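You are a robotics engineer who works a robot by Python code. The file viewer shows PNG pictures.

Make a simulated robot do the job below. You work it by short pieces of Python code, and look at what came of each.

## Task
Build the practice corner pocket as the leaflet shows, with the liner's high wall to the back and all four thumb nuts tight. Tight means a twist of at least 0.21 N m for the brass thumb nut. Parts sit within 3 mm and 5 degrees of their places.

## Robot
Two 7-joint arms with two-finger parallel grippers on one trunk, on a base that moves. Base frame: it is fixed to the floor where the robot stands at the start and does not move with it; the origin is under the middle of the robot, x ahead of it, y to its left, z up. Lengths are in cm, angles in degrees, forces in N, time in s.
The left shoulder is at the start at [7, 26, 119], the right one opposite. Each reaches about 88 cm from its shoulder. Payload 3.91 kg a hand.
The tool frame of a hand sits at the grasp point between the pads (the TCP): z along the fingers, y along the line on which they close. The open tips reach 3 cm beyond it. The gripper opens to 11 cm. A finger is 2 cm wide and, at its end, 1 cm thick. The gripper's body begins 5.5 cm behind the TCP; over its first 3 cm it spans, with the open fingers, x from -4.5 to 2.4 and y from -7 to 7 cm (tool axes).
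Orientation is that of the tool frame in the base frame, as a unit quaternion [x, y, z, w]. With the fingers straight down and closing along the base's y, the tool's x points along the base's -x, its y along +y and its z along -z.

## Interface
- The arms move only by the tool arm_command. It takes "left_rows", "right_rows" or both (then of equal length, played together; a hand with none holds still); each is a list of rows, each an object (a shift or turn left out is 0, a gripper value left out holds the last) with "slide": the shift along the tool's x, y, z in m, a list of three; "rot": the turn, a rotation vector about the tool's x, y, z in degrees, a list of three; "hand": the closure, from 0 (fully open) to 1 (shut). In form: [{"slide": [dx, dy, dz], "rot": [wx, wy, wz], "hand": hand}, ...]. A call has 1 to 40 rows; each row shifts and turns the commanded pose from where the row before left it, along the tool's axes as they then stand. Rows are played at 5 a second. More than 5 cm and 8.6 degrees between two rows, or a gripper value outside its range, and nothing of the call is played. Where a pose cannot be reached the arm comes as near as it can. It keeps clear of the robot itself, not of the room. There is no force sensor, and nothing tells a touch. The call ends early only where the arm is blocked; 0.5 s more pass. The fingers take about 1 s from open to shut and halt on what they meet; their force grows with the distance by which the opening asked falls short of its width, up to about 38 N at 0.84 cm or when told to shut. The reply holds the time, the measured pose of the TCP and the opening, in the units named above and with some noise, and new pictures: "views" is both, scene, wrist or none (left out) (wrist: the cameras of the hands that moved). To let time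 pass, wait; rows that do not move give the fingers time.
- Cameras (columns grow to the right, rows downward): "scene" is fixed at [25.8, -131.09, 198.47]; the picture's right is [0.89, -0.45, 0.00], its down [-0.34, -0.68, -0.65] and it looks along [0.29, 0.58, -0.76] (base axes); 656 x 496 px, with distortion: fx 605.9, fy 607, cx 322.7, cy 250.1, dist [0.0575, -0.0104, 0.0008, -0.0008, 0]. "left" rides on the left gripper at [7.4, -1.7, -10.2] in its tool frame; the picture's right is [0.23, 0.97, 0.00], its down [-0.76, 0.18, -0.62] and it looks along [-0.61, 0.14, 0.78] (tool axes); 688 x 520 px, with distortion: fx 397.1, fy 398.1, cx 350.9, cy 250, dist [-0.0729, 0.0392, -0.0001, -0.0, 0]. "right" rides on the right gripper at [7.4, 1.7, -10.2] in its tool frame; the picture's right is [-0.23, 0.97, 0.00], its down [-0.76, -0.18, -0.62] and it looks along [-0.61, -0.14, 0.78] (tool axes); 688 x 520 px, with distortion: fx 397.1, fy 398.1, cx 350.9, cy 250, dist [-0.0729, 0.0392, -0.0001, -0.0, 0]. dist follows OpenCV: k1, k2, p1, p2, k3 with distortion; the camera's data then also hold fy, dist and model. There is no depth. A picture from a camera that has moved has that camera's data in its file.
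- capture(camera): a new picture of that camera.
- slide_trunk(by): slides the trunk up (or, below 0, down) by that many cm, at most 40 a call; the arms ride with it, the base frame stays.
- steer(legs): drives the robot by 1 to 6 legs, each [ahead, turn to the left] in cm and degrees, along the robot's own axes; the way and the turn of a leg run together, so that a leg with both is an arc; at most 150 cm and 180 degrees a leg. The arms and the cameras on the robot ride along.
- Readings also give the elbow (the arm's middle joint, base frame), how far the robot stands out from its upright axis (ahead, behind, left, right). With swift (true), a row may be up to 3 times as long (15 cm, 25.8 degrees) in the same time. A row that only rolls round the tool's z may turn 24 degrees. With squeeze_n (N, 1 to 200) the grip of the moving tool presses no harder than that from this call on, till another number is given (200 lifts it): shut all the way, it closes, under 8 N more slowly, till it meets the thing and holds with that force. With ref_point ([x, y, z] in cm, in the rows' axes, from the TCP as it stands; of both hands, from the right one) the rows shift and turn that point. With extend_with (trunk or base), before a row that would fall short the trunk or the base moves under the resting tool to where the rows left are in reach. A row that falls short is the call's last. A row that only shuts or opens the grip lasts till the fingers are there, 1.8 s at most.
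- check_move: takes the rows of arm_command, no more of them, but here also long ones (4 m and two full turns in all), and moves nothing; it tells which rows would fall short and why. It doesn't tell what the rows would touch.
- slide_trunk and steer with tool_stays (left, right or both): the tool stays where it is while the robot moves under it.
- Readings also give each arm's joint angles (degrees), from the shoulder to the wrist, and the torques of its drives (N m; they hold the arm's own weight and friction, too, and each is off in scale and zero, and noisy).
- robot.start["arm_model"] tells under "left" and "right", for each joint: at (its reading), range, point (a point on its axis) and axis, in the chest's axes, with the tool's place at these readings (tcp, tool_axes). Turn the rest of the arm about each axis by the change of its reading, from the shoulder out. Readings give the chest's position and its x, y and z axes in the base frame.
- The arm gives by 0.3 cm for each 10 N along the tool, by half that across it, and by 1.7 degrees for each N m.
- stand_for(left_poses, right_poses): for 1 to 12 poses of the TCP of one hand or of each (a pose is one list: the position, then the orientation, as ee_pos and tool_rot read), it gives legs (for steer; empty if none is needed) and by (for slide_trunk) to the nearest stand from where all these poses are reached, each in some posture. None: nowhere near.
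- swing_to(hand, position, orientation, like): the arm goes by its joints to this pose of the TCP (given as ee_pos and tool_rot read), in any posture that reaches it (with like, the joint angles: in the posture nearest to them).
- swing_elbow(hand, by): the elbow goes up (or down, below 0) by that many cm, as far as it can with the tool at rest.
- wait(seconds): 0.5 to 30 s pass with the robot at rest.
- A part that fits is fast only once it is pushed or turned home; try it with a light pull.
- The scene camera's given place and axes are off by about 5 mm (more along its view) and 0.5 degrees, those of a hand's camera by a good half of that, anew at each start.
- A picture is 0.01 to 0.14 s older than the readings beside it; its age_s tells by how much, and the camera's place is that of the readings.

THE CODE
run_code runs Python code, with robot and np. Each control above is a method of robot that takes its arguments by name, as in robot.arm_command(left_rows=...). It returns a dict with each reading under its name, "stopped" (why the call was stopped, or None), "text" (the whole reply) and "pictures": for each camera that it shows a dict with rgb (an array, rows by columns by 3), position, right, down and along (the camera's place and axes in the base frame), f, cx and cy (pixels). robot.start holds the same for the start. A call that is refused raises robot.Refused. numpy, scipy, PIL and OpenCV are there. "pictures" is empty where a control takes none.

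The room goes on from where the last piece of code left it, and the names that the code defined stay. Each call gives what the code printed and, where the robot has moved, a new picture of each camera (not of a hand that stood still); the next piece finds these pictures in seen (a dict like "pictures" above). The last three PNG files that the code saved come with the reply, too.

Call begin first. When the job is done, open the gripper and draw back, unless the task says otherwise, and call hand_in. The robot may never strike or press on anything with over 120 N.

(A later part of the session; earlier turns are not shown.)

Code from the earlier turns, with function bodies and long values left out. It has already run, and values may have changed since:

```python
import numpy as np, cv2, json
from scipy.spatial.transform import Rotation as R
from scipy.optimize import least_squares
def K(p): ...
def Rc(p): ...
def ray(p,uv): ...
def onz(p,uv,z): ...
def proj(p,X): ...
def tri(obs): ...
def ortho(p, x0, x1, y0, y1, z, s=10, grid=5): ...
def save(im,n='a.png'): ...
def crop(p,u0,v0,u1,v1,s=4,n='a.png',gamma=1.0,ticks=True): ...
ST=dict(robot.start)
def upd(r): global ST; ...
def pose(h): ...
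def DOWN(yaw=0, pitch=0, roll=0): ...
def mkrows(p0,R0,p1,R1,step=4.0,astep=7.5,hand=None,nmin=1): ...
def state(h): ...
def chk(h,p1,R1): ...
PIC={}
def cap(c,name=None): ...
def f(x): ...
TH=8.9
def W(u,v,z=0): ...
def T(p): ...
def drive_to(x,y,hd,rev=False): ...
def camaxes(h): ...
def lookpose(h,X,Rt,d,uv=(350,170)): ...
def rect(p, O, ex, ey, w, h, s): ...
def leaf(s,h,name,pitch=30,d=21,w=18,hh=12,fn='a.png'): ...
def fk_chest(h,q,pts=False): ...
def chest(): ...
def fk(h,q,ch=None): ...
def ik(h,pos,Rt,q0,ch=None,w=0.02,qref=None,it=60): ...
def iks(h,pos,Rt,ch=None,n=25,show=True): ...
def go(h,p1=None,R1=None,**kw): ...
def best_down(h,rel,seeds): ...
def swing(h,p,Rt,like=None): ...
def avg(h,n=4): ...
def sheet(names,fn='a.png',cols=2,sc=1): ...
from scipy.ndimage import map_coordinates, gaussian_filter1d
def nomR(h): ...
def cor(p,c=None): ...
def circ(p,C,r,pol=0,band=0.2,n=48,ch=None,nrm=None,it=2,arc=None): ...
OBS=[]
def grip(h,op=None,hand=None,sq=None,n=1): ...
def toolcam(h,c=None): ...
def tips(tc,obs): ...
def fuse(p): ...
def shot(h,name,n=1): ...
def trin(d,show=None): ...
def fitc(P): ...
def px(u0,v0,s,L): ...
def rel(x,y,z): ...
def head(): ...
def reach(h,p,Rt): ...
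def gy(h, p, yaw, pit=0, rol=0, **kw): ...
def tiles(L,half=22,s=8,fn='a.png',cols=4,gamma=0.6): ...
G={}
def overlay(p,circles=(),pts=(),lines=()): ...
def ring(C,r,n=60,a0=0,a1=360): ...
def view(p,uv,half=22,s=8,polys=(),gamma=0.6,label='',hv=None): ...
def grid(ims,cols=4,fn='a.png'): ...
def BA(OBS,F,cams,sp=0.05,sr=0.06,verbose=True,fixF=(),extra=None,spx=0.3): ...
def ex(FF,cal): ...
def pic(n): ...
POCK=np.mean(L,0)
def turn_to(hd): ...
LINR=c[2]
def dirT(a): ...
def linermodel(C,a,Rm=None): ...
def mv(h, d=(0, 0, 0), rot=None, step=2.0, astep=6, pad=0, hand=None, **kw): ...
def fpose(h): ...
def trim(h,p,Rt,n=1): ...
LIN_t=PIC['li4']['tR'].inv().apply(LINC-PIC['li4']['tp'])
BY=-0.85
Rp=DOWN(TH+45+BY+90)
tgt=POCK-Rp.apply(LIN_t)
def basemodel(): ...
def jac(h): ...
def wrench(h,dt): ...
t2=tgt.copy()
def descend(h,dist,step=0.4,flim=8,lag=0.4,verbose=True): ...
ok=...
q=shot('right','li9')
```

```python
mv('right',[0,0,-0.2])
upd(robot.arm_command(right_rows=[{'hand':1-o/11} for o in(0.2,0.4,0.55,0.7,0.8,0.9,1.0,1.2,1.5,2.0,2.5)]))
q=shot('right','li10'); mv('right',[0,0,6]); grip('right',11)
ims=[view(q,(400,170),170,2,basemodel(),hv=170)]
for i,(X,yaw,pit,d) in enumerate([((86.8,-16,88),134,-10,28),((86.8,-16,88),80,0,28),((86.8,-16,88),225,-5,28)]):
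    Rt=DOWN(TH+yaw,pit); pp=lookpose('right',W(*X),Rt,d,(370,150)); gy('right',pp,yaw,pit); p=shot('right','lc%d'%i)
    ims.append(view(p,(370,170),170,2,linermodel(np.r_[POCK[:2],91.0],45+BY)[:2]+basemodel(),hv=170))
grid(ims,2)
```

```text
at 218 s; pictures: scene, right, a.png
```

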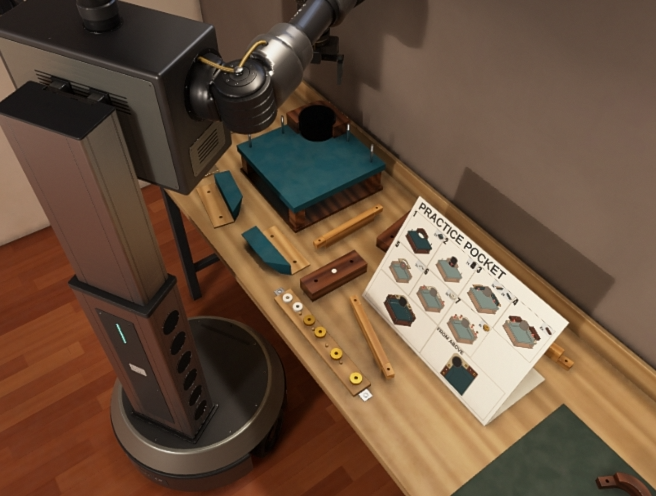

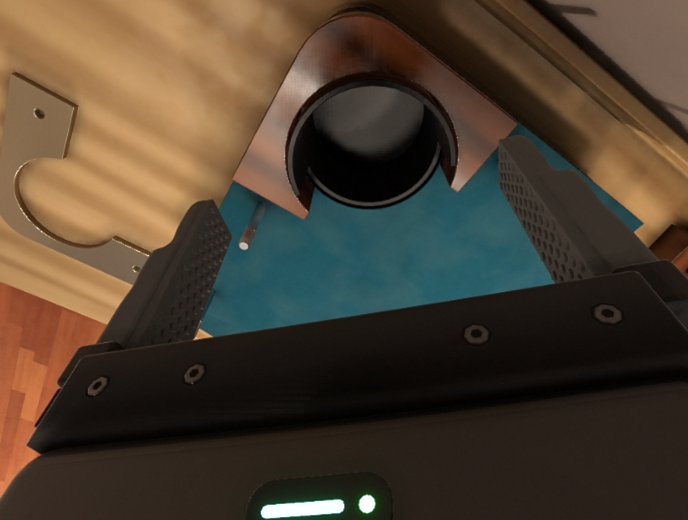

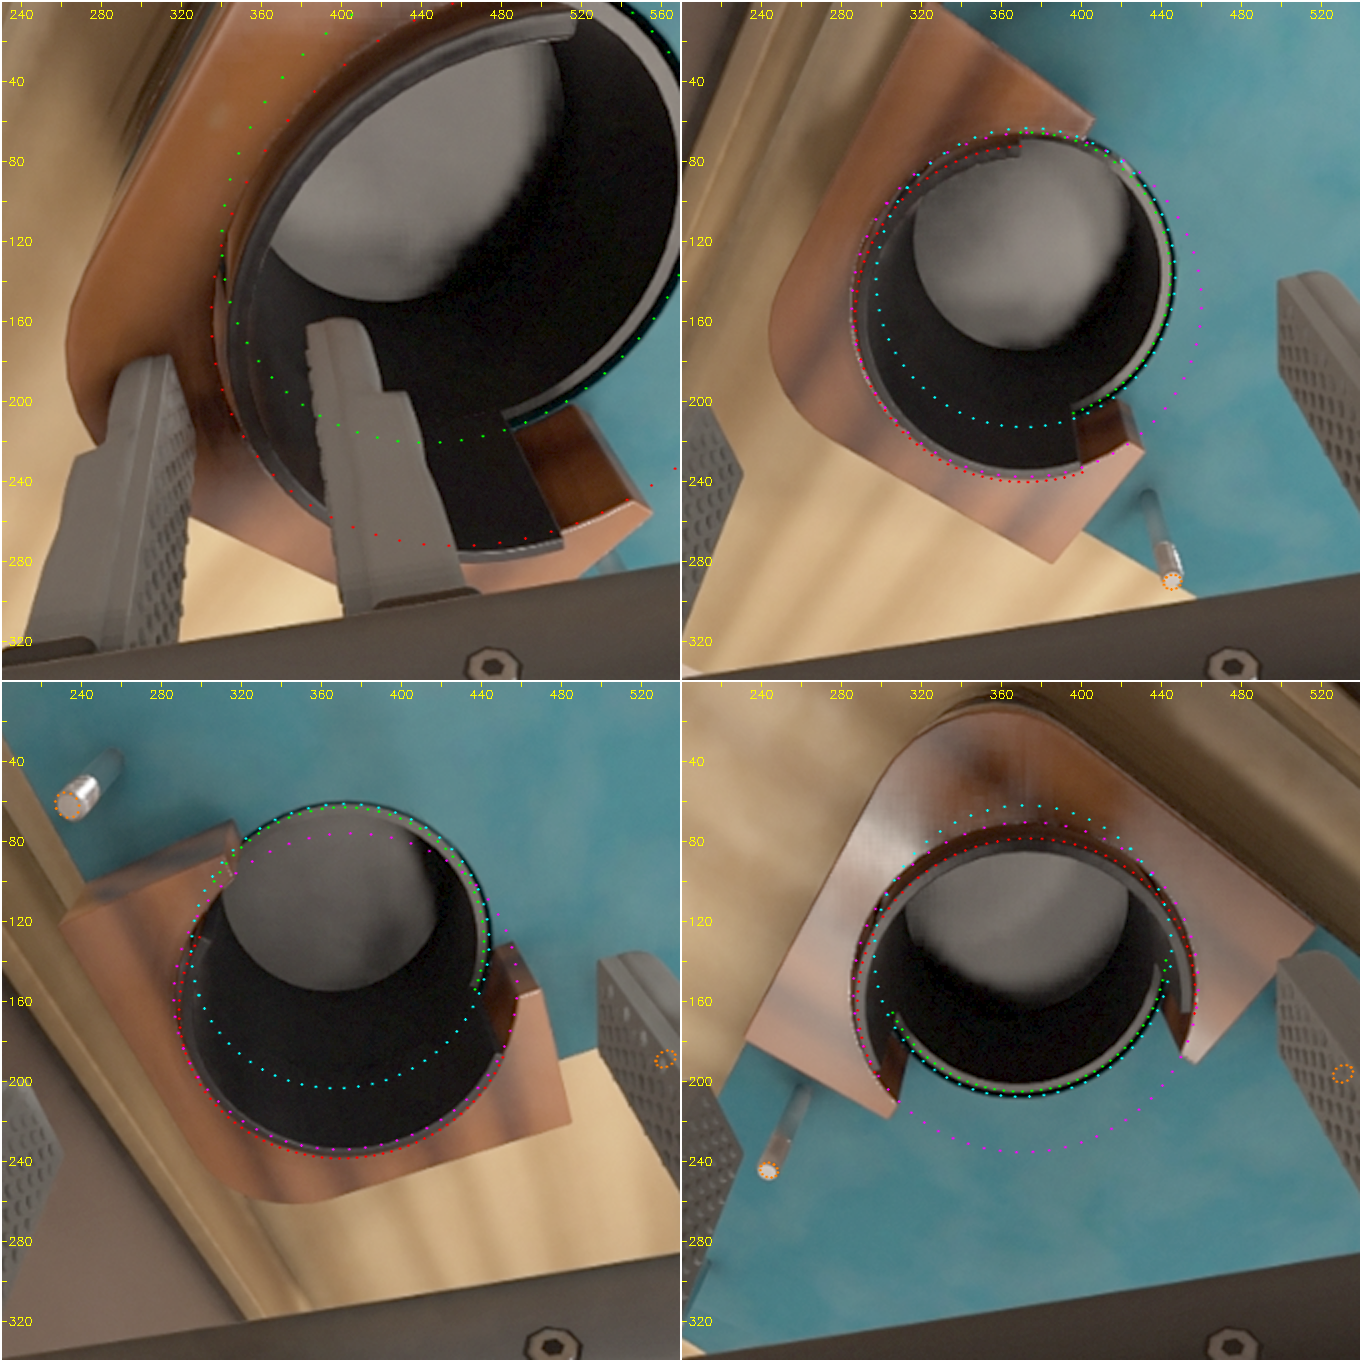

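```python
ims=[]
for n in('li10','lc0','lc1','lc2'):
    p=cor(PIC[n])
    for sg in(1,-1):
        C=np.r_[POCK[:2],90.7]+dirT(45+BY+sg*100)*LINR
        ims.append(view(p,proj(p,C)[0],18,9,[C[None],ring(np.r_[POCK[:2],90.7],LINR,200,TH+45+BY-100,TH+45+BY+100)],gamma=0.45,label=n+str(sg)))
grid(ims,4)
```

```text
at 218 s; pictures: a.png
```

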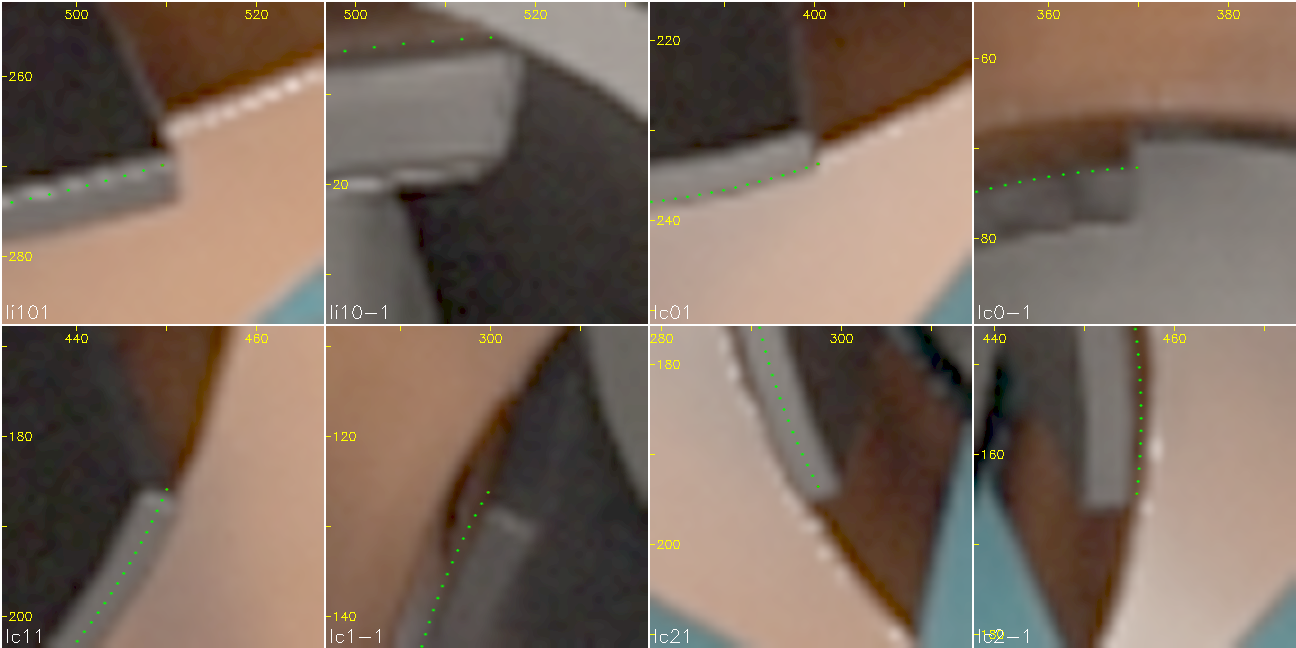

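```python
gy('right',rel(45,-18,108),200)
def fwd(d):
    r=upd(robot.steer(legs=[[float(d),0]])); print('base',T([*ST['robot x, y, heading'][:2],0])[:2],head()-TH); return r
fwd(-12)
def survey(views,prefix,uv=(365,150),i0=0,zmin=0):
    names=[]
    for i,(X,yaw,pit,d) in enumerate(views):
        Rt=DOWN(TH+yaw,pit); pp=lookpose('right',W(*X),Rt,d,uv); rc=reach('right',pp,Rt); print(T(pp),rc)
        assert pp[2]>=zmin
        r=gy('right',pp,yaw,pit); shot('right',prefix+str(i+i0)); names.append(prefix+str(i+i0))
        if r.get('short'): break
    return names
ns=survey([((54,-15,78),180,-10,30),((54,-15,78),100,0,30),((54,-15,78),270,0,30),((55,-42,78),270,0,30),((55,-42,78),180,-10,30),((55,-42,78),90,0,30)],'cu',zmin=94)
sheet(ns)
```

```text
base [ 17.057 -39.16 ] 30.0
[ 55.923 -15.071  95.679] (array([  88.,   -9., -117.,   91.,  -70.,  -10.,   41.]), np.float64(0.0), 14)
[ 54.792 -19.901  95.076] (array([  86.,    1., -114.,  100.,  -67.,   -8.,  118.]), np.float64(0.0), 17)
[ 54.071 -10.036  95.076] (array([  84.,  -12., -112.,   75.,  -69.,   -0.,  -62.]), np.float64(0.0), 11)
[ 55.071 -37.036  95.076] (array([  86.,   22., -119.,  130.,  -68.,  -23.,  -44.]), np.float64(0.0), 14)
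[ 56.923 -42.071  95.679] (array([  88.,   20., -129.,  138.,  -72.,  -36.,   56.]), np.float64(0.0), 6)
[ 54.929 -46.964  95.076] (array([  81.,   37., -122.,  140.,  -70.,  -33.,  130.]), np.float64(0.0), 4)
at 244 s; pictures: scene, right, left, a.png
```

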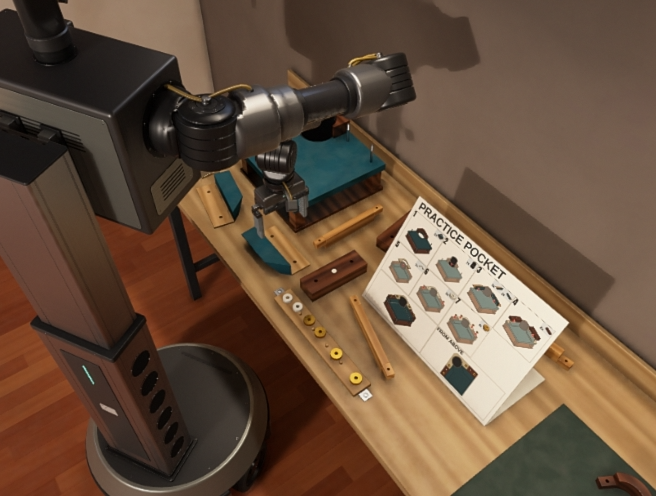

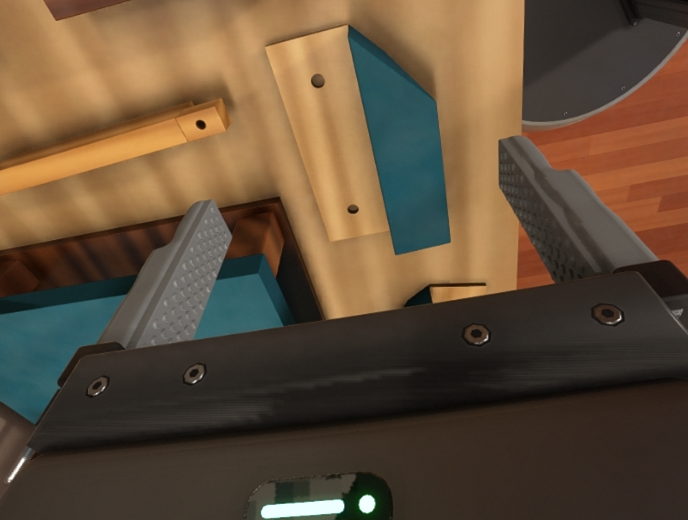

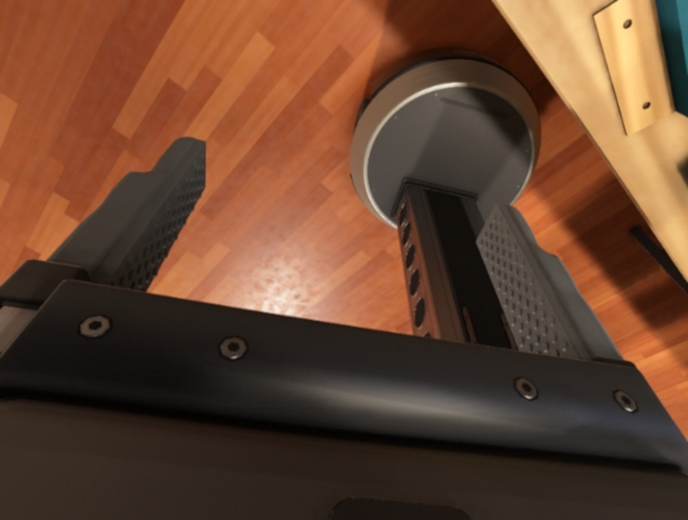

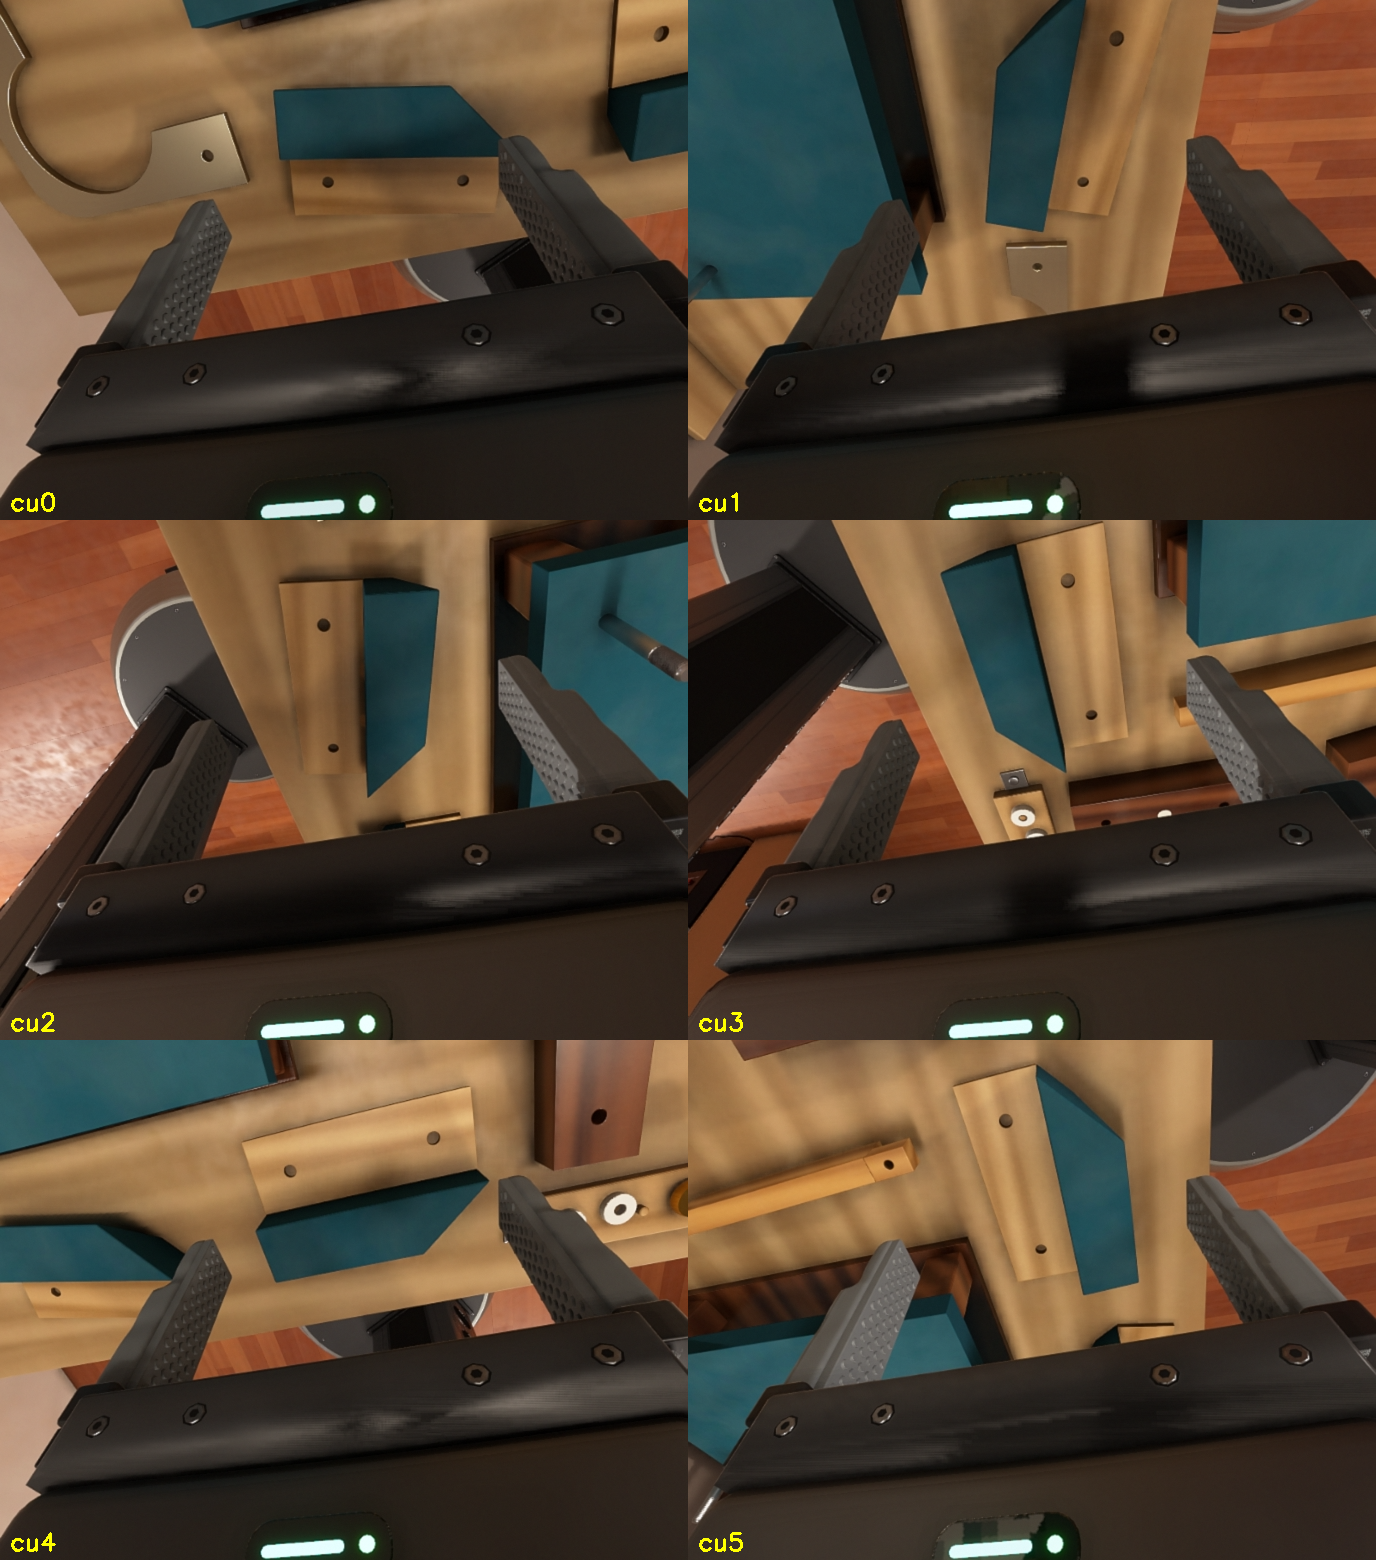

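```python
def holes(spec,r=0.45,pol=1,show=True,ch=None):
    OB=[]
    for k,d in spec.items():
        G[k]=trin(d)
        for n in d:
            p=cor(PIC[n]); c=circ(p,onz(p,d[n],G[k][2]),r,pol,band=0.15,it=3,ch=ch)
            if c is None: continue
            if show: print(k,n,'r %.2f q %.2f'%c[1:3],c[3])
            if c[2]>0.7: OB.append((k,n,c[3]))
    return OB
OC=holes({'As':{'cu0':(328,182),'cu1':(395,182),'cu2':(323.5,104.5)},'Ap':{'cu0':(462.5,180.5),'cu1':(428.5,38),'cu2':(333.5,228)},
 'Bs':{'cu3':(379.5,60),'cu4':(290,131),'cu5':(353,209),'cu0':(661.5,33)},'Bp':{'cu3':(403.5,195),'cu4':(433.5,98),'cu5':(318,81)}})
cc={'A_sb':{'cu0':(280,159),'cu1':(356,232),'cu2':(364,74)},'A_sn':{'cu0':(273.5,90.5),'cu1':(298,222),'cu2':(439,70)},'A_bn':{'cu0':(451,86),'cu1':(308,70),'cu2':(425,224)},'A_p':{'cu0':(503,143),'cu2':(368,277)},
'B_sb':{'cu4':(256.5,191),'cu5':(395.5,255),'cu3':(323,38)},'B_sn':{'cu4':(276,242),'cu5':(450,242),'cu3':(253,53)},'B_bn':{'cu4':(425,214),'cu5':(436,102),'cu3':(308,211)},'B_p':{'cu4':(489,141),'cu3':(378,253),'cu5':(348,36)}}
for k,d in cc.items(): G[k]=trin(d,k)
_,FF,dv=BA(OC+[o for o in OBS if o[0]=='cb' and 0],G,[],extra=lambda F,c:np.array([F[k][2]-F['As'][2] for k in('Ap','Bs','Bp')])/0.01)
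for k in('As','Ap','Bs','Bp'): G[k]=FF[k]
for a,b in(('As','Ap'),('Bs','Bp')): print(np.linalg.norm(G[a]-G[b]),np.degrees(np.arctan2(*T(G[b]-G[a])[1::-1])))
def frame(a,b):
    x=(G[b]-G[a])*[1,1,0]; x/=np.linalg.norm(x); return (G[a]+G[b])/2,R.from_matrix(np.array([x,np.cross([0,0,1],x),[0,0,1]]).T)
for c in'AB':
    o,Rf=frame(c+'s',c+'p')
    for k in cc:
        if k[0]==c: print(k,Rf.inv().apply(G[k]-o))
```

```text
As cu0 r 0.45 q 1.00 [327.561 181.788]
As cu1 r 0.45 q 1.00 [394.598 181.52 ]
As cu2 r 0.45 q 1.00 [323.3   104.684]
Ap cu0 r 0.46 q 1.00 [462.443 180.065]
Ap cu1 r 0.47 q 1.00 [428.096  38.129]
Ap cu2 r 0.44 q 1.00 [332.925 227.579]
Bs cu3 r 0.49 q 1.00 [379.425  60.239]
Bs cu4 r 0.48 q 1.00 [289.773 130.651]
Bs cu5 r 0.45 q 1.00 [352.567 208.628]
Bs cu0 r 0.47 q 1.00 [660.709  33.356]
Bp cu3 r 0.45 q 1.00 [402.949 194.427]
Bp cu4 r 0.48 q 1.00 [432.917  97.707]
Bp cu5 r 0.47 q 1.00 [317.441  80.44 ]
A_sb [55.066 -9.034 80.105] [[-1.4, 1.7], [-0.5, -1.3], [0.9, 0.5]]
A_sn [59.612 -9.921 79.706] [[-1.2, 0.8], [-0.0, -0.8], [0.6, 0.5]]
A_bn [ 57.435 -21.372  79.741] [[-2.8, 0.5], [0.6, -1.8], [0.8, 1.1]]
A_p [ 52.594 -24.655  80.605] [[3.5, 8.6], [6.2, -4.1]]
B_sb [ 54.321 -33.669  80.103] [[-0.2, -0.5], [0.5, 0.1], [0.2, 0.3]]
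B_sn [ 49.783 -33.604  79.576] [[-0.2, -1.1], [0.2, 0.3], [-1.0, 0.7]]
B_bn [ 49.853 -45.41   79.737] [[-1.0, -1.0], [-0.1, -0.3], [-0.9, 1.0]]
B_p [ 54.485 -50.437  80.083] [[-0.2, -0.9], [-0.9, 0.4], [-0.2, 0.2]]
rms px 0.08725229536066505 view sd [0.023 0.033 0.012 0.027 0.02  0.004]
As [ 51.628 -11.375  76.489] [0.036 0.039 0.058]
Ap [ 49.545 -22.171  76.489] [0.036 0.034 0.059]
Bs [ 57.366 -36.504  76.487] [0.03  0.033 0.058]
Bp [ 57.421 -47.505  76.49 ] [0.032 0.04  0.058]
10.99570988811776 -100.92441793672327
11.000562155349414 -89.71456032088348
A_sb [-8.448  2.932  3.617]
A_sn [-8.438  7.563  3.217]
A_bn [3.217 7.596 3.252]
A_p [7.359 3.465 4.116]
B_sb [-8.35  -3.031  3.615]
B_sn [-8.438 -7.569  3.087]
B_bn [ 3.368 -7.557  3.248]
B_p [ 8.418 -2.95   3.595]
at 244 s; pictures: none, as the robot has not moved
```

```python
tc=toolcam('right')
for ysg in(-1,1):
    for xo in(-1.5,-0.7,0,0.7,1.5):
        print(ysg,xo,[proj(tc,[xo+s*5.5,ysg*5.26,4.1])[0].round() for s in(1,-1)])
```

```text
-1 -1.5 [array([195., 115.]), array([287., 311.])]
-1 -0.7 [array([185.,  94.]), array([282., 301.])]
-1 0 [array([176.,  74.]), array([278., 291.])]
-1 0.7 [array([166.,  54.]), array([273., 282.])]
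-1 1.5 [array([155.,  29.]), array([268., 270.])]
1 -1.5 [array([479.,  47.]), array([485., 279.])]
1 -0.7 [array([478.,  21.]), array([485., 267.])]
1 0 [array([477.,  -3.]), array([485., 257.])]
1 0.7 [array([476., -28.]), array([485., 245.])]
1 1.5 [array([475., -60.]), array([484., 232.])]
at 244 s; pictures: none, as the robot has not moved
```

```python
def yawof(Rf): 
    x=T(Rf.apply([1,0,0])); return np.degrees(np.arctan2(x[1],x[0]))
def seg(a,b,n=20): 
    a,b=np.array(a,float),np.array(b,float); t=np.linspace(0,1,n)[:,None]; return a+(b-a)*t
def cushmodel(sy):
    return [ring([-5.5,0,0],0.45,24),ring([5.5,0,0],0.45,24),seg([-8.4,-2.9*sy,0],[8.4,-2.9*sy,0],60),seg([-8.4,2.95*sy,3.6],[8.4,2.95*sy,3.6],60),seg([-8.4,7.57*sy,3.2],[3.3,7.57*sy,3.2],50),seg([3.3,7.57*sy,3.2],[8.4,2.95*sy,3.6],30),seg([-8.4,-2.9*sy,0],[-8.4,2.95*sy,0]),seg([8.4,-2.9*sy,0],[8.4,2.95*sy,0])]
def xf(model,o,Rf): return [Rf.apply(m)+o for m in model]
def tcam(p):
    q=toolcam(p['cam']); q['rgb']=p['rgb']; return q
oA,RA=frame('As','Ap'); psi=yawof(RA)%360; Rg=DOWN(TH+psi); gp=oA+RA.apply([-0.7,5.26,4.1]); print(T(gp),psi,reach('right',gp,Rg))
gy('right',W(50,-25,97),psi,hand=1-7/11); go('right',gp+[0,0,6],Rg); trim('right',gp+[0,0,6],Rg)
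p=shot('right','A0'); a=view(p,(344,170),344,2,xf(cushmodel(1),oA,RA),hv=170)
mv('right',[0,0,-6]); p=shot('right','A1'); print(T(p['tp']-gp)); state('right')
grid([a,view(p,(344,170),344,2,xf(cushmodel(1),oA,RA),hv=170)],1)
```

```text
[ 55.884 -17.082  80.589] 259.0755820632767 (array([  61.,   -2., -103.,   66.,  -67.,  -22.,  -72.]), np.float64(0.0), 17)
trim [ 0.001  0.063 -0.03 ] [0.049 0.346 0.383]
[-0.047  0.007 -0.008]
right t 253.8 pos [57.74 -8.26 80.61] yaw -91.95 z-axis [-0.001  0.007 -1.   ] open 7.01 J [70.6, -6.0, -123.4, 71.3, -54.4, -9.1, -58.8] elb [67.48, -24.66, 120.77]
at 254 s; pictures: scene, right, a.png
```

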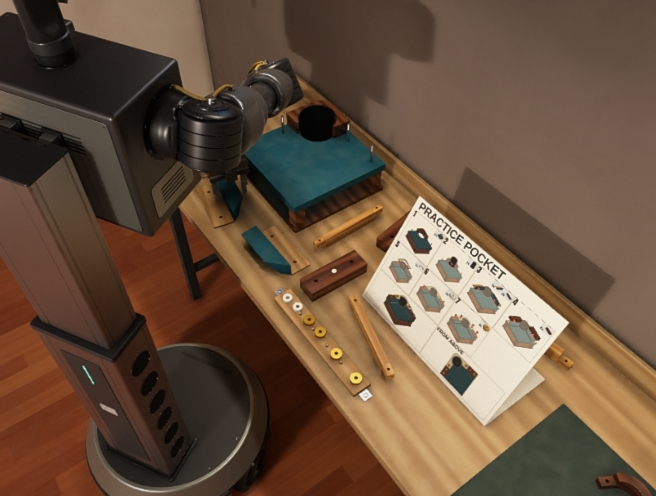

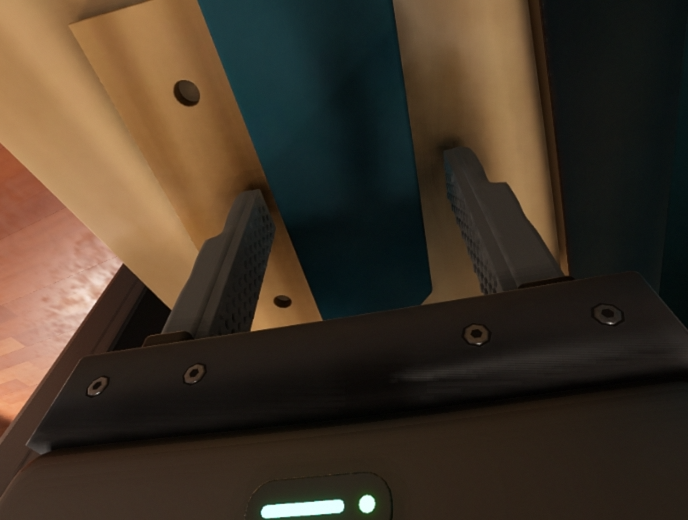

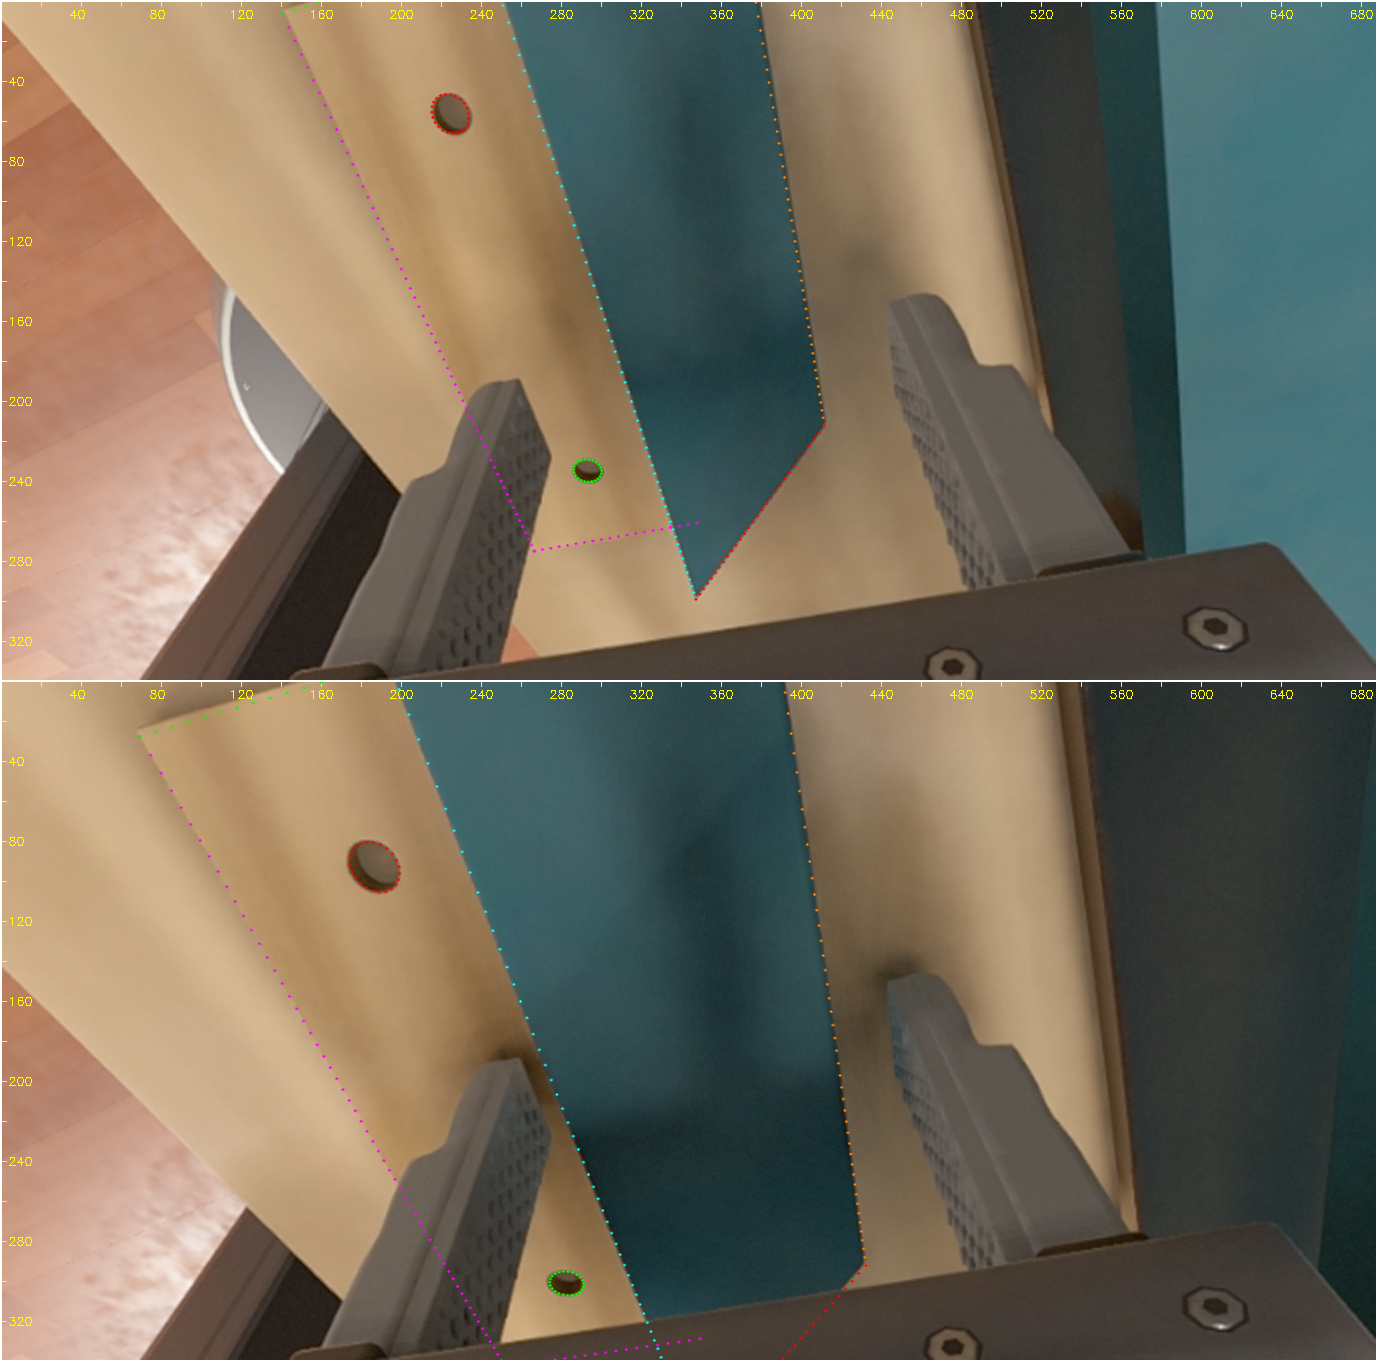

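```python
def edgeobs(p,polys,srch=4):
    # p: camera, polys: list of Nx3 (same frame as p). returns per point image edge position along the normal
    im=np.log(p['rgb'].astype('f4')+12); out=[]
    for P in polys:
        uv=proj(p,P); t=np.gradient(uv,axis=0); t/=np.linalg.norm(t,axis=1)[:,None]+1e-9; nn=np.c_[-t[:,1],t[:,0]]
        s=np.linspace(-srch,srch,8*srch+1); Q=uv[:,None]+nn[:,None]*s[None,:,None]
        pr=np.stack([np.mean([map_coordinates(im[...,c],[Q[...,1]+k*t[:,1,None],Q[...,0]+k*t[:,0,None]],order=3,prefilter=False,mode='nearest') for k in(-1,0,1)],0) for c in range(3)],-1)
        d=np.linalg.norm(gaussian_filter1d(pr,2,axis=1,order=1),axis=2); j=d.argmax(1); jj=np.clip(j,1,len(s)-2); ii=np.arange(len(j))
        a,b,c=d[ii,jj-1],d[ii,jj],d[ii,jj+1]; off=s[jj]+0.25*np.clip(0.5*(a-c)/(a-2*b+c-1e-9),-1,1)
        ok=(j>1)&(j<len(s)-2)&(b>0.012)&(uv[:,0]>3)&(uv[:,1]>3)&(uv[:,0]<684)&(uv[:,1]<516)
        out.append((uv+nn*off[:,None],nn,ok,off))
    return out
def bodymask(p,uv,op):
    # True where the point is hidden by the gripper's body or the fingers (right hand)
    hid=uv[:,1]>(352-(uv[:,0]-85)*(85/552))
    tc=toolcam(p['cam'])
    for sy in(-1,1):
        pts=[[x,sy*(op/2+y),z] for x,z,ys in[(s*1.05,3.2,(-0.05,1.15)) for s in(1,-1)]+[(s*1.2,0.9,(-0.05,1.8)) for s in(1,-1)]+[(s*1.3,-4,(-0.05,2.0)) for s in(1,-1)] for y in ys]
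        hull=cv2.convexHull(proj(tc,pts).astype('f4'))
        hid|=np.array([cv2.pointPolygonTest(hull,(float(a),float(b)),True)>-3 for a,b in uv])
    return hid
def fitpose(p,model,o,Rf,sig=(0.3,0.3,0.05,0.3,0.3,2),bias=None,wts=None,its=(5,3,2),verbose=True):
    x=np.zeros(6); sig=np.array(sig); wts=wts or [1]*len(model)
    def cur(x): return o+Rf.apply(x[:3]),Rf*R.from_rotvec(np.radians(x[3:]))
    for sr in its:
        polys=xf(model,*cur(x)); E=edgeobs(p,polys,sr)
        oks=[e[2]&~bodymask(p,proj(p,P),p['open']) for e,P in zip(E,polys)]
        if bias is not None: oks=[a&np.isfinite(b) for a,b in zip(oks,bias)]
        def f(x):
            r=[wts[i]*((((E[i][0]-proj(p,P))*E[i][1]).sum(1)-(0 if bias is None else bias[i]))[oks[i]])/0.5 for i,P in enumerate(xf(model,*cur(x)))]
            return np.concatenate(r+[x/sig])
        s=least_squares(f,x,loss='soft_l1'); x=s.x
    res=[np.where(ok,((e[0]-proj(p,P))*e[1]).sum(1),np.nan) for e,P,ok in zip(E,xf(model,*cur(x)),oks)]
    if verbose: print('delta',x,'n',[int(k.sum()) for k in oks],'rms',[round(float(np.sqrt(np.nanmean((r-(0 if bias is None else bias[i]))**2))),2) if np.isfinite(r).any() else None for i,r in enumerate(res)])
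    return cur(x)+(res,)
def tcam(p):
    q=toolcam(p['cam']); q['rgb']=p['rgb']; q['open']=p['open']; return q
def intool(p,o,Rf): return p['tR'].inv().apply(o-p['tp']),p['tR'].inv()*Rf
mA=cushmodel(1)[:6]; WT=[2,2,0.3,0.3,0.3,0.3]
o0,R0_=intool(PIC['A1'],oA,RA); o1,R1_,bias=fitpose(tcam(PIC['A1']),mA,o0,R0_,sig=(0.05,0.05,0.04,0.1,0.1,0.15),wts=WT)
grip('right',hand=1); p=shot('right','A2'); state('right'); o2,R2_,_=fitpose(tcam(p),mA,o1,R1_,sig=(.3,.3,.1,1,1,2),bias=bias)
mv('right',[0,0,3],step=1); p=shot('right','A3'); o3,R3_,_=fitpose(tcam(p),mA,o1,R1_,sig=(.3,.3,.1,1,1,2),bias=bias)
save(view(tcam(p),(344,170),344,2,xf(mA,o3,R3_),hv=170))
```

```text
delta [-0.03  -0.008  0.025 -0.007  0.189 -0.21 ] n [24, 24, 28, 40, 44, 2] rms [0.52, 0.09, 0.59, 0.25, 0.3, 1.18]
right t 255.3 pos [57.77 -8.25 80.59] yaw -91.78 z-axis [-0.001  0.007 -1.   ] open 4.68 J [70.6, -6.0, -123.4, 71.2, -54.4, -9.0, -58.9] elb [67.48, -24.66, 120.77]
delta [-0.001 -0.024  0.01   0.003  0.016  0.005] n [24, 0, 28, 26, 21, 2] rms [0.05, None, 0.12, 0.05, 0.1, 0.05]
delta [ 0.003 -0.025 -0.002  0.031  0.091  0.001] n [24, 0, 26, 26, 21, 2] rms [0.14, None, 0.29, 0.07, 0.1, 0.03]
at 257 s; pictures: scene, right, a.png
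```

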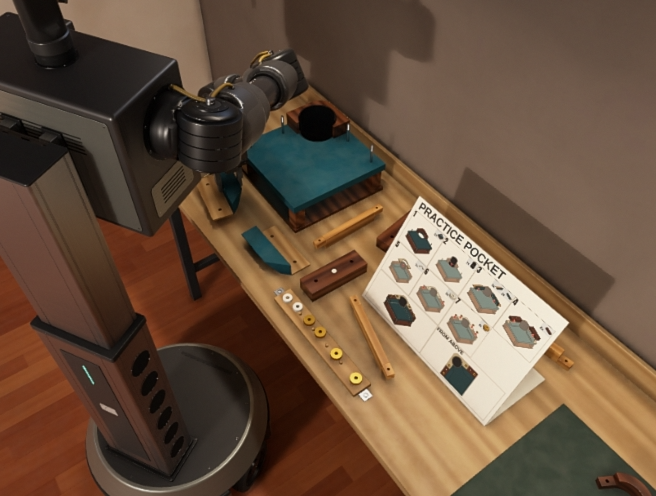

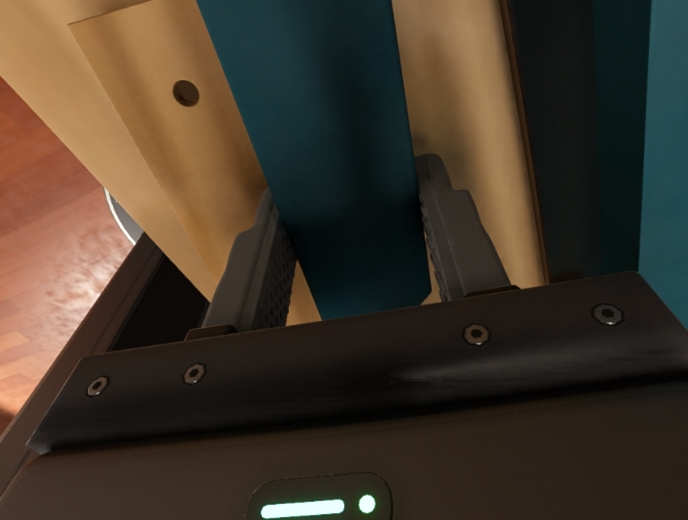

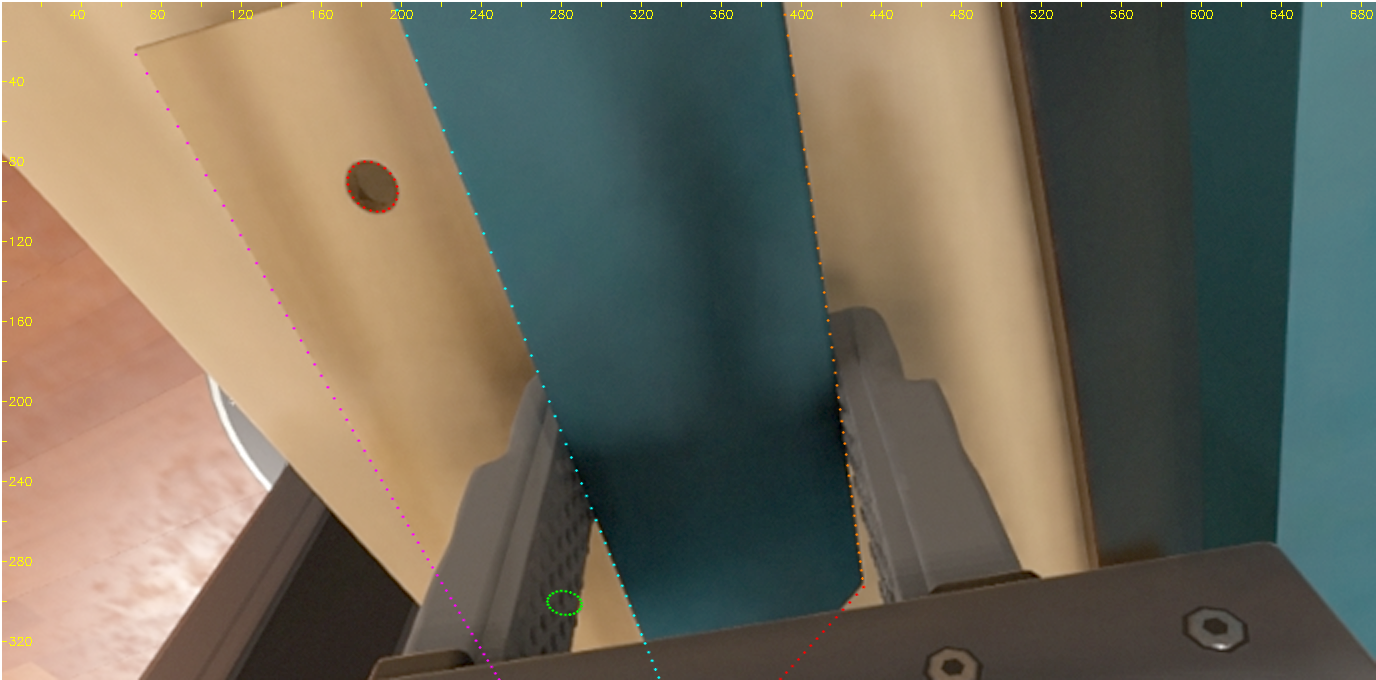

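```python
# base frame: origin under the crossing of the two stud lines at z=0, x=+u side, y=+v side
RB=R.from_euler('z',TH+BY,degrees=True)
def fb(x): 
    Rb=R.from_euler('z',TH+x[2],degrees=True); o=np.r_[x[:2],0]
    return np.concatenate([(o+Rb.apply(l)-G[k])[:2] for k,l in(('S1',[0,-x[3]-11,0]),('S2',[0,-x[3],0]),('S3',[-x[3],0,0]),('S4',[-x[3]-11,0,0]))])
s=least_squares(fb,[*W(91.3,-11.6)[:2],BY,13.6]); print(T([*s.x[:2],0]),s.x[2:],s.fun)
OB=np.r_[s.x[:2],0]; BY=s.x[2]; RB=R.from_euler('z',TH+BY,degrees=True); SD=s.x[3]
for k in('cBR','cFL','bkB','bkBi','bkL','bkLi'): print(k,RB.inv().apply(G[k]-OB))
print(RB.inv().apply(POCK-OB))
ZS,ZB,ZT=85.99,90.07,92.02
STUD={'S1':np.array([0,-SD-11,ZT]),'S2':np.array([0,-SD,ZT]),'S3':np.array([-SD,0,ZT]),'S4':np.array([-SD-11,0,ZT])}
E0,E1,EB=2.88,-27.55,-10.6
BM={'back':seg([E0,E1,ZS],[E0,EB,ZS],40),'left':seg([E1,E0,ZS],[EB,E0,ZS],40),'right':seg([E0,E1,ZS],[E1,E1,ZS],60),'front':seg([E1,E0,ZS],[E1,E1,ZS],60),
 'bkB':seg([E0,EB,ZB],[-2.8,EB,ZB],20),'bkL':seg([EB,E0,ZB],[EB,-2.8,ZB],20),'bkBo':seg([E0,EB,ZB],[E0,-1.5,ZB],25),'bkLo':seg([EB,E0,ZB],[-1.5,E0,ZB],25)}
for n in['b%d'%i for i in range(12)]:
    p=pic(n); polys=xf(BM.values(),OB,RB); E=edgeobs(p,polys,4); row=[]
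    for k,e,P,Pl in zip(BM,E,polys,BM.values()):
        ok=e[2]&~bodymask(p,proj(p,P),11)
        if ok.sum()>8:
            X=np.array([RB.inv().apply(onz(p,uv,P[0,2])-OB) for uv in e[0][ok]]); ax=0 if np.ptp(Pl[:,0])<1e-6 else 1
            row.append('%s %.2f(%.2f)'%(k,np.median(X[:,ax]),X[:,ax].std()))
    print(n,row)
go('right',W(55,-17,103),step=3); gy('right',W(62,-25,103),175); gy('right',W(66,-30,103),89)
fwd(13); state('right')
```

```text
[ 91.309 -11.682   0.   ] [-0.899 13.609] [-0.005 -0.023  0.011  0.032  0.003 -0.018 -0.01   0.009]
cBR [  2.893 -27.578  85.992]
cFL [-27.553   2.868  85.984]
bkB [  2.839 -10.529  90.075]
bkBi [ -2.825 -10.511  90.056]
bkL [-10.522   2.877  90.072]
bkLi [-10.533  -2.818  90.08 ]
[-4.407 -4.425 90.07 ]
b0 ['left 2.83(0.04)', 'right -27.61(0.01)', 'bkB -10.62(0.09)', 'bkL -10.53(0.01)', 'bkLo 2.90(0.01)']
b1 ['back 2.88(0.01)', 'left 2.75(0.11)', 'front -27.58(0.04)', 'bkB -10.57(0.01)', 'bkL -10.54(0.02)', 'bkBo 2.90(0.01)', 'bkLo 2.85(0.01)']
b2 ['back 2.90(0.08)', 'left 2.81(0.00)', 'bkB -10.54(0.02)', 'bkL -10.57(0.11)', 'bkBo 2.92(0.05)', 'bkLo 2.89(0.01)']
b3 ['left 2.88(0.01)', 'front -27.52(0.06)', 'bkL -10.55(0.02)', 'bkBo 2.93(0.01)']
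b4 ['left 2.88(0.01)', 'bkB -10.54(0.03)', 'bkL -10.54(0.02)', 'bkLo 2.92(0.03)']
b5 ['left 2.87(0.01)', 'front -27.60(0.05)', 'bkL -10.56(0.08)']
b6 ['left 2.87(0.01)', 'front -27.57(0.00)', 'bkL -10.56(0.01)', 'bkLo 2.90(0.03)']
b7 ['left 2.90(0.03)', 'front -27.54(0.10)', 'bkLo 2.83(0.01)']
b8 ['back 2.91(0.02)', 'right -27.67(0.06)', 'front -27.69(0.05)', 'bkB -10.48(0.01)']
b9 ['back 2.90(0.05)', 'right -27.56(0.01)', 'bkB -10.54(0.00)', 'bkBo 2.81(0.07)', 'bkLo 2.83(0.01)']
b10 ['back 2.86(0.01)', 'bkB -10.55(0.03)', 'bkBo 2.88(0.03)']
b11 ['back 2.90(0.07)', 'right -27.60(0.01)', 'bkB -10.54(0.05)', 'bkBo 3.04(0.03)']
base [ 28.011 -32.232] 30.200000000000003
right t 266.0 pos [ 79.8  -11.41 103.32] yaw 97.70 z-axis [ 0.005  0.003 -1.   ] open 4.68 J [94.5, 23.9, -109.7, 110.6, -72.0, -2.5, 117.1] elb [90.13, -31.0, 137.12]
at 266 s; pictures: scene, right, left
```

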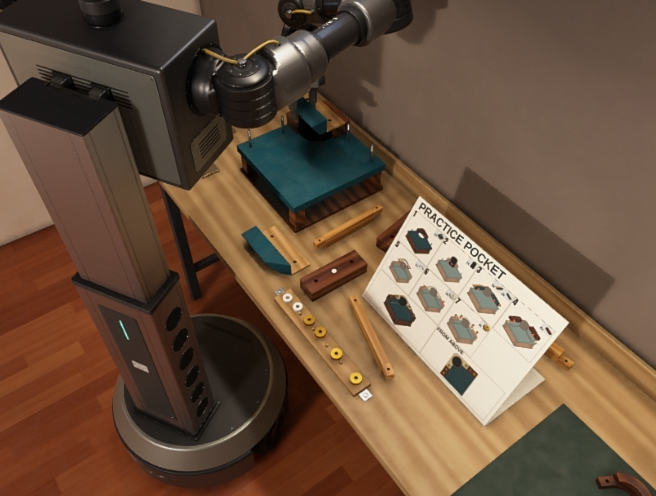

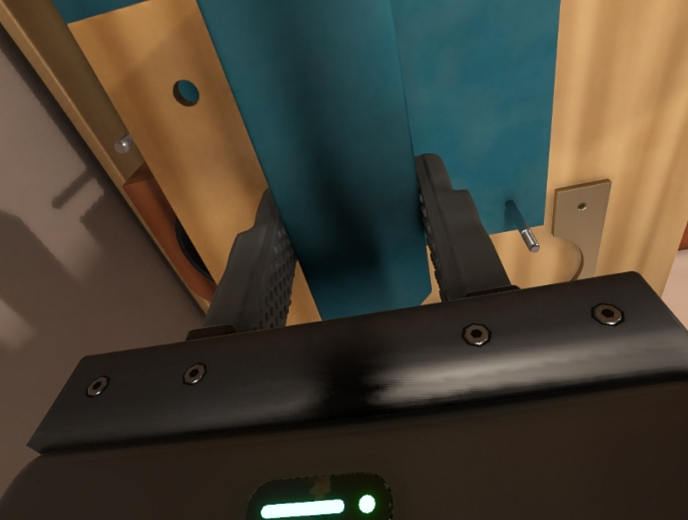

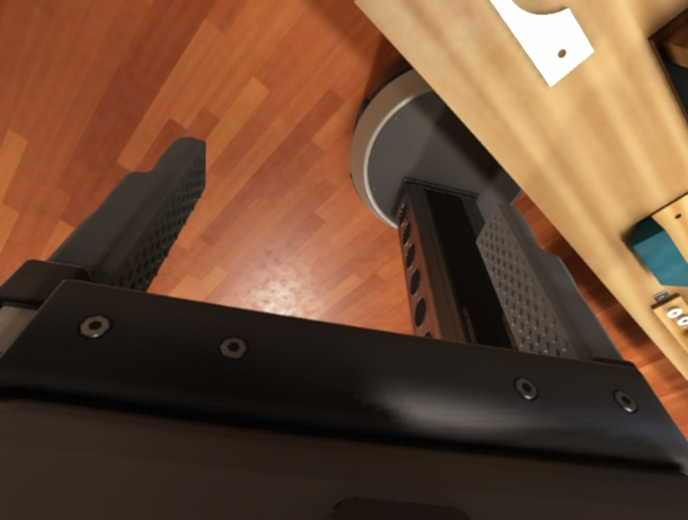

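```python
E0,E1,EB=2.88,-27.58,-10.54
BM={'back':seg([E0,E1,ZS],[E0,EB,ZS],40),'left':seg([E1,E0,ZS],[EB,E0,ZS],40),'right':seg([E0,E1,ZS],[E1,E1,ZS],60),'front':seg([E1,E0,ZS],[E1,E1,ZS],60),
 'bkB':seg([E0,EB,ZB],[-2.8,EB,ZB],20),'bkL':seg([EB,E0,ZB],[EB,-2.8,ZB],20),'bkBo':seg([E0,EB,ZB],[E0,-1.5,ZB],25),'bkLo':seg([EB,E0,ZB],[-1.5,E0,ZB],25)}
for k in STUD: BM[k]=ring(STUD[k],0.31,16)
def toolfor(o,Rf,ot,Rt_):
    Rt=Rf*Rt_.inv(); return o-Rt.apply(ot),Rt
def Bp(x,y,z): return OB+RB.apply([x,y,z])
oP,RP=o3,R3_
Rgoal=RB*R.from_euler('z',90,degrees=True); ogoal=Bp(0,-SD-5.5,93.1)
tp,Rt=toolfor(ogoal+RB.apply([-4.5,0,0]),Rgoal,oP,RP); print(T(tp),reach('right',tp,Rt))
go('right',tp+[0,0,4],Rt); go('right',tp,Rt,step=2); trim('right',tp,Rt)
p=shot('right','A4'); fitpose(tcam(p),mA,oP,RP,sig=(.3,.3,.1,1,1,2),bias=bias)
save(view(p,(344,170),344,2,xf(BM.values(),OB,RB),hv=170)); grid([view(p,proj(p,Bp(*STUD[k]))[0],20,10,[xf([BM[k]],OB,RB)[0]],label=k) for k in('S1','S2')],2,'b.png')
```

```text
[ 81.254 -31.346  97.163] (array([  88.,   35., -113.,  108.,  -67.,   -9.,  102.]), np.float64(0.0), 17)
trim [ 0.043 -0.068 -0.13 ] [ 0.152 -0.038  0.162]
delta [-0.011  0.011  0.056 -0.036 -0.243  0.069] n [24, 0, 28, 25, 20, 2] rms [0.11, None, 0.21, 0.09, 0.84, 0.25]
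at 270 s; pictures: scene, right, a.png, b.png
```

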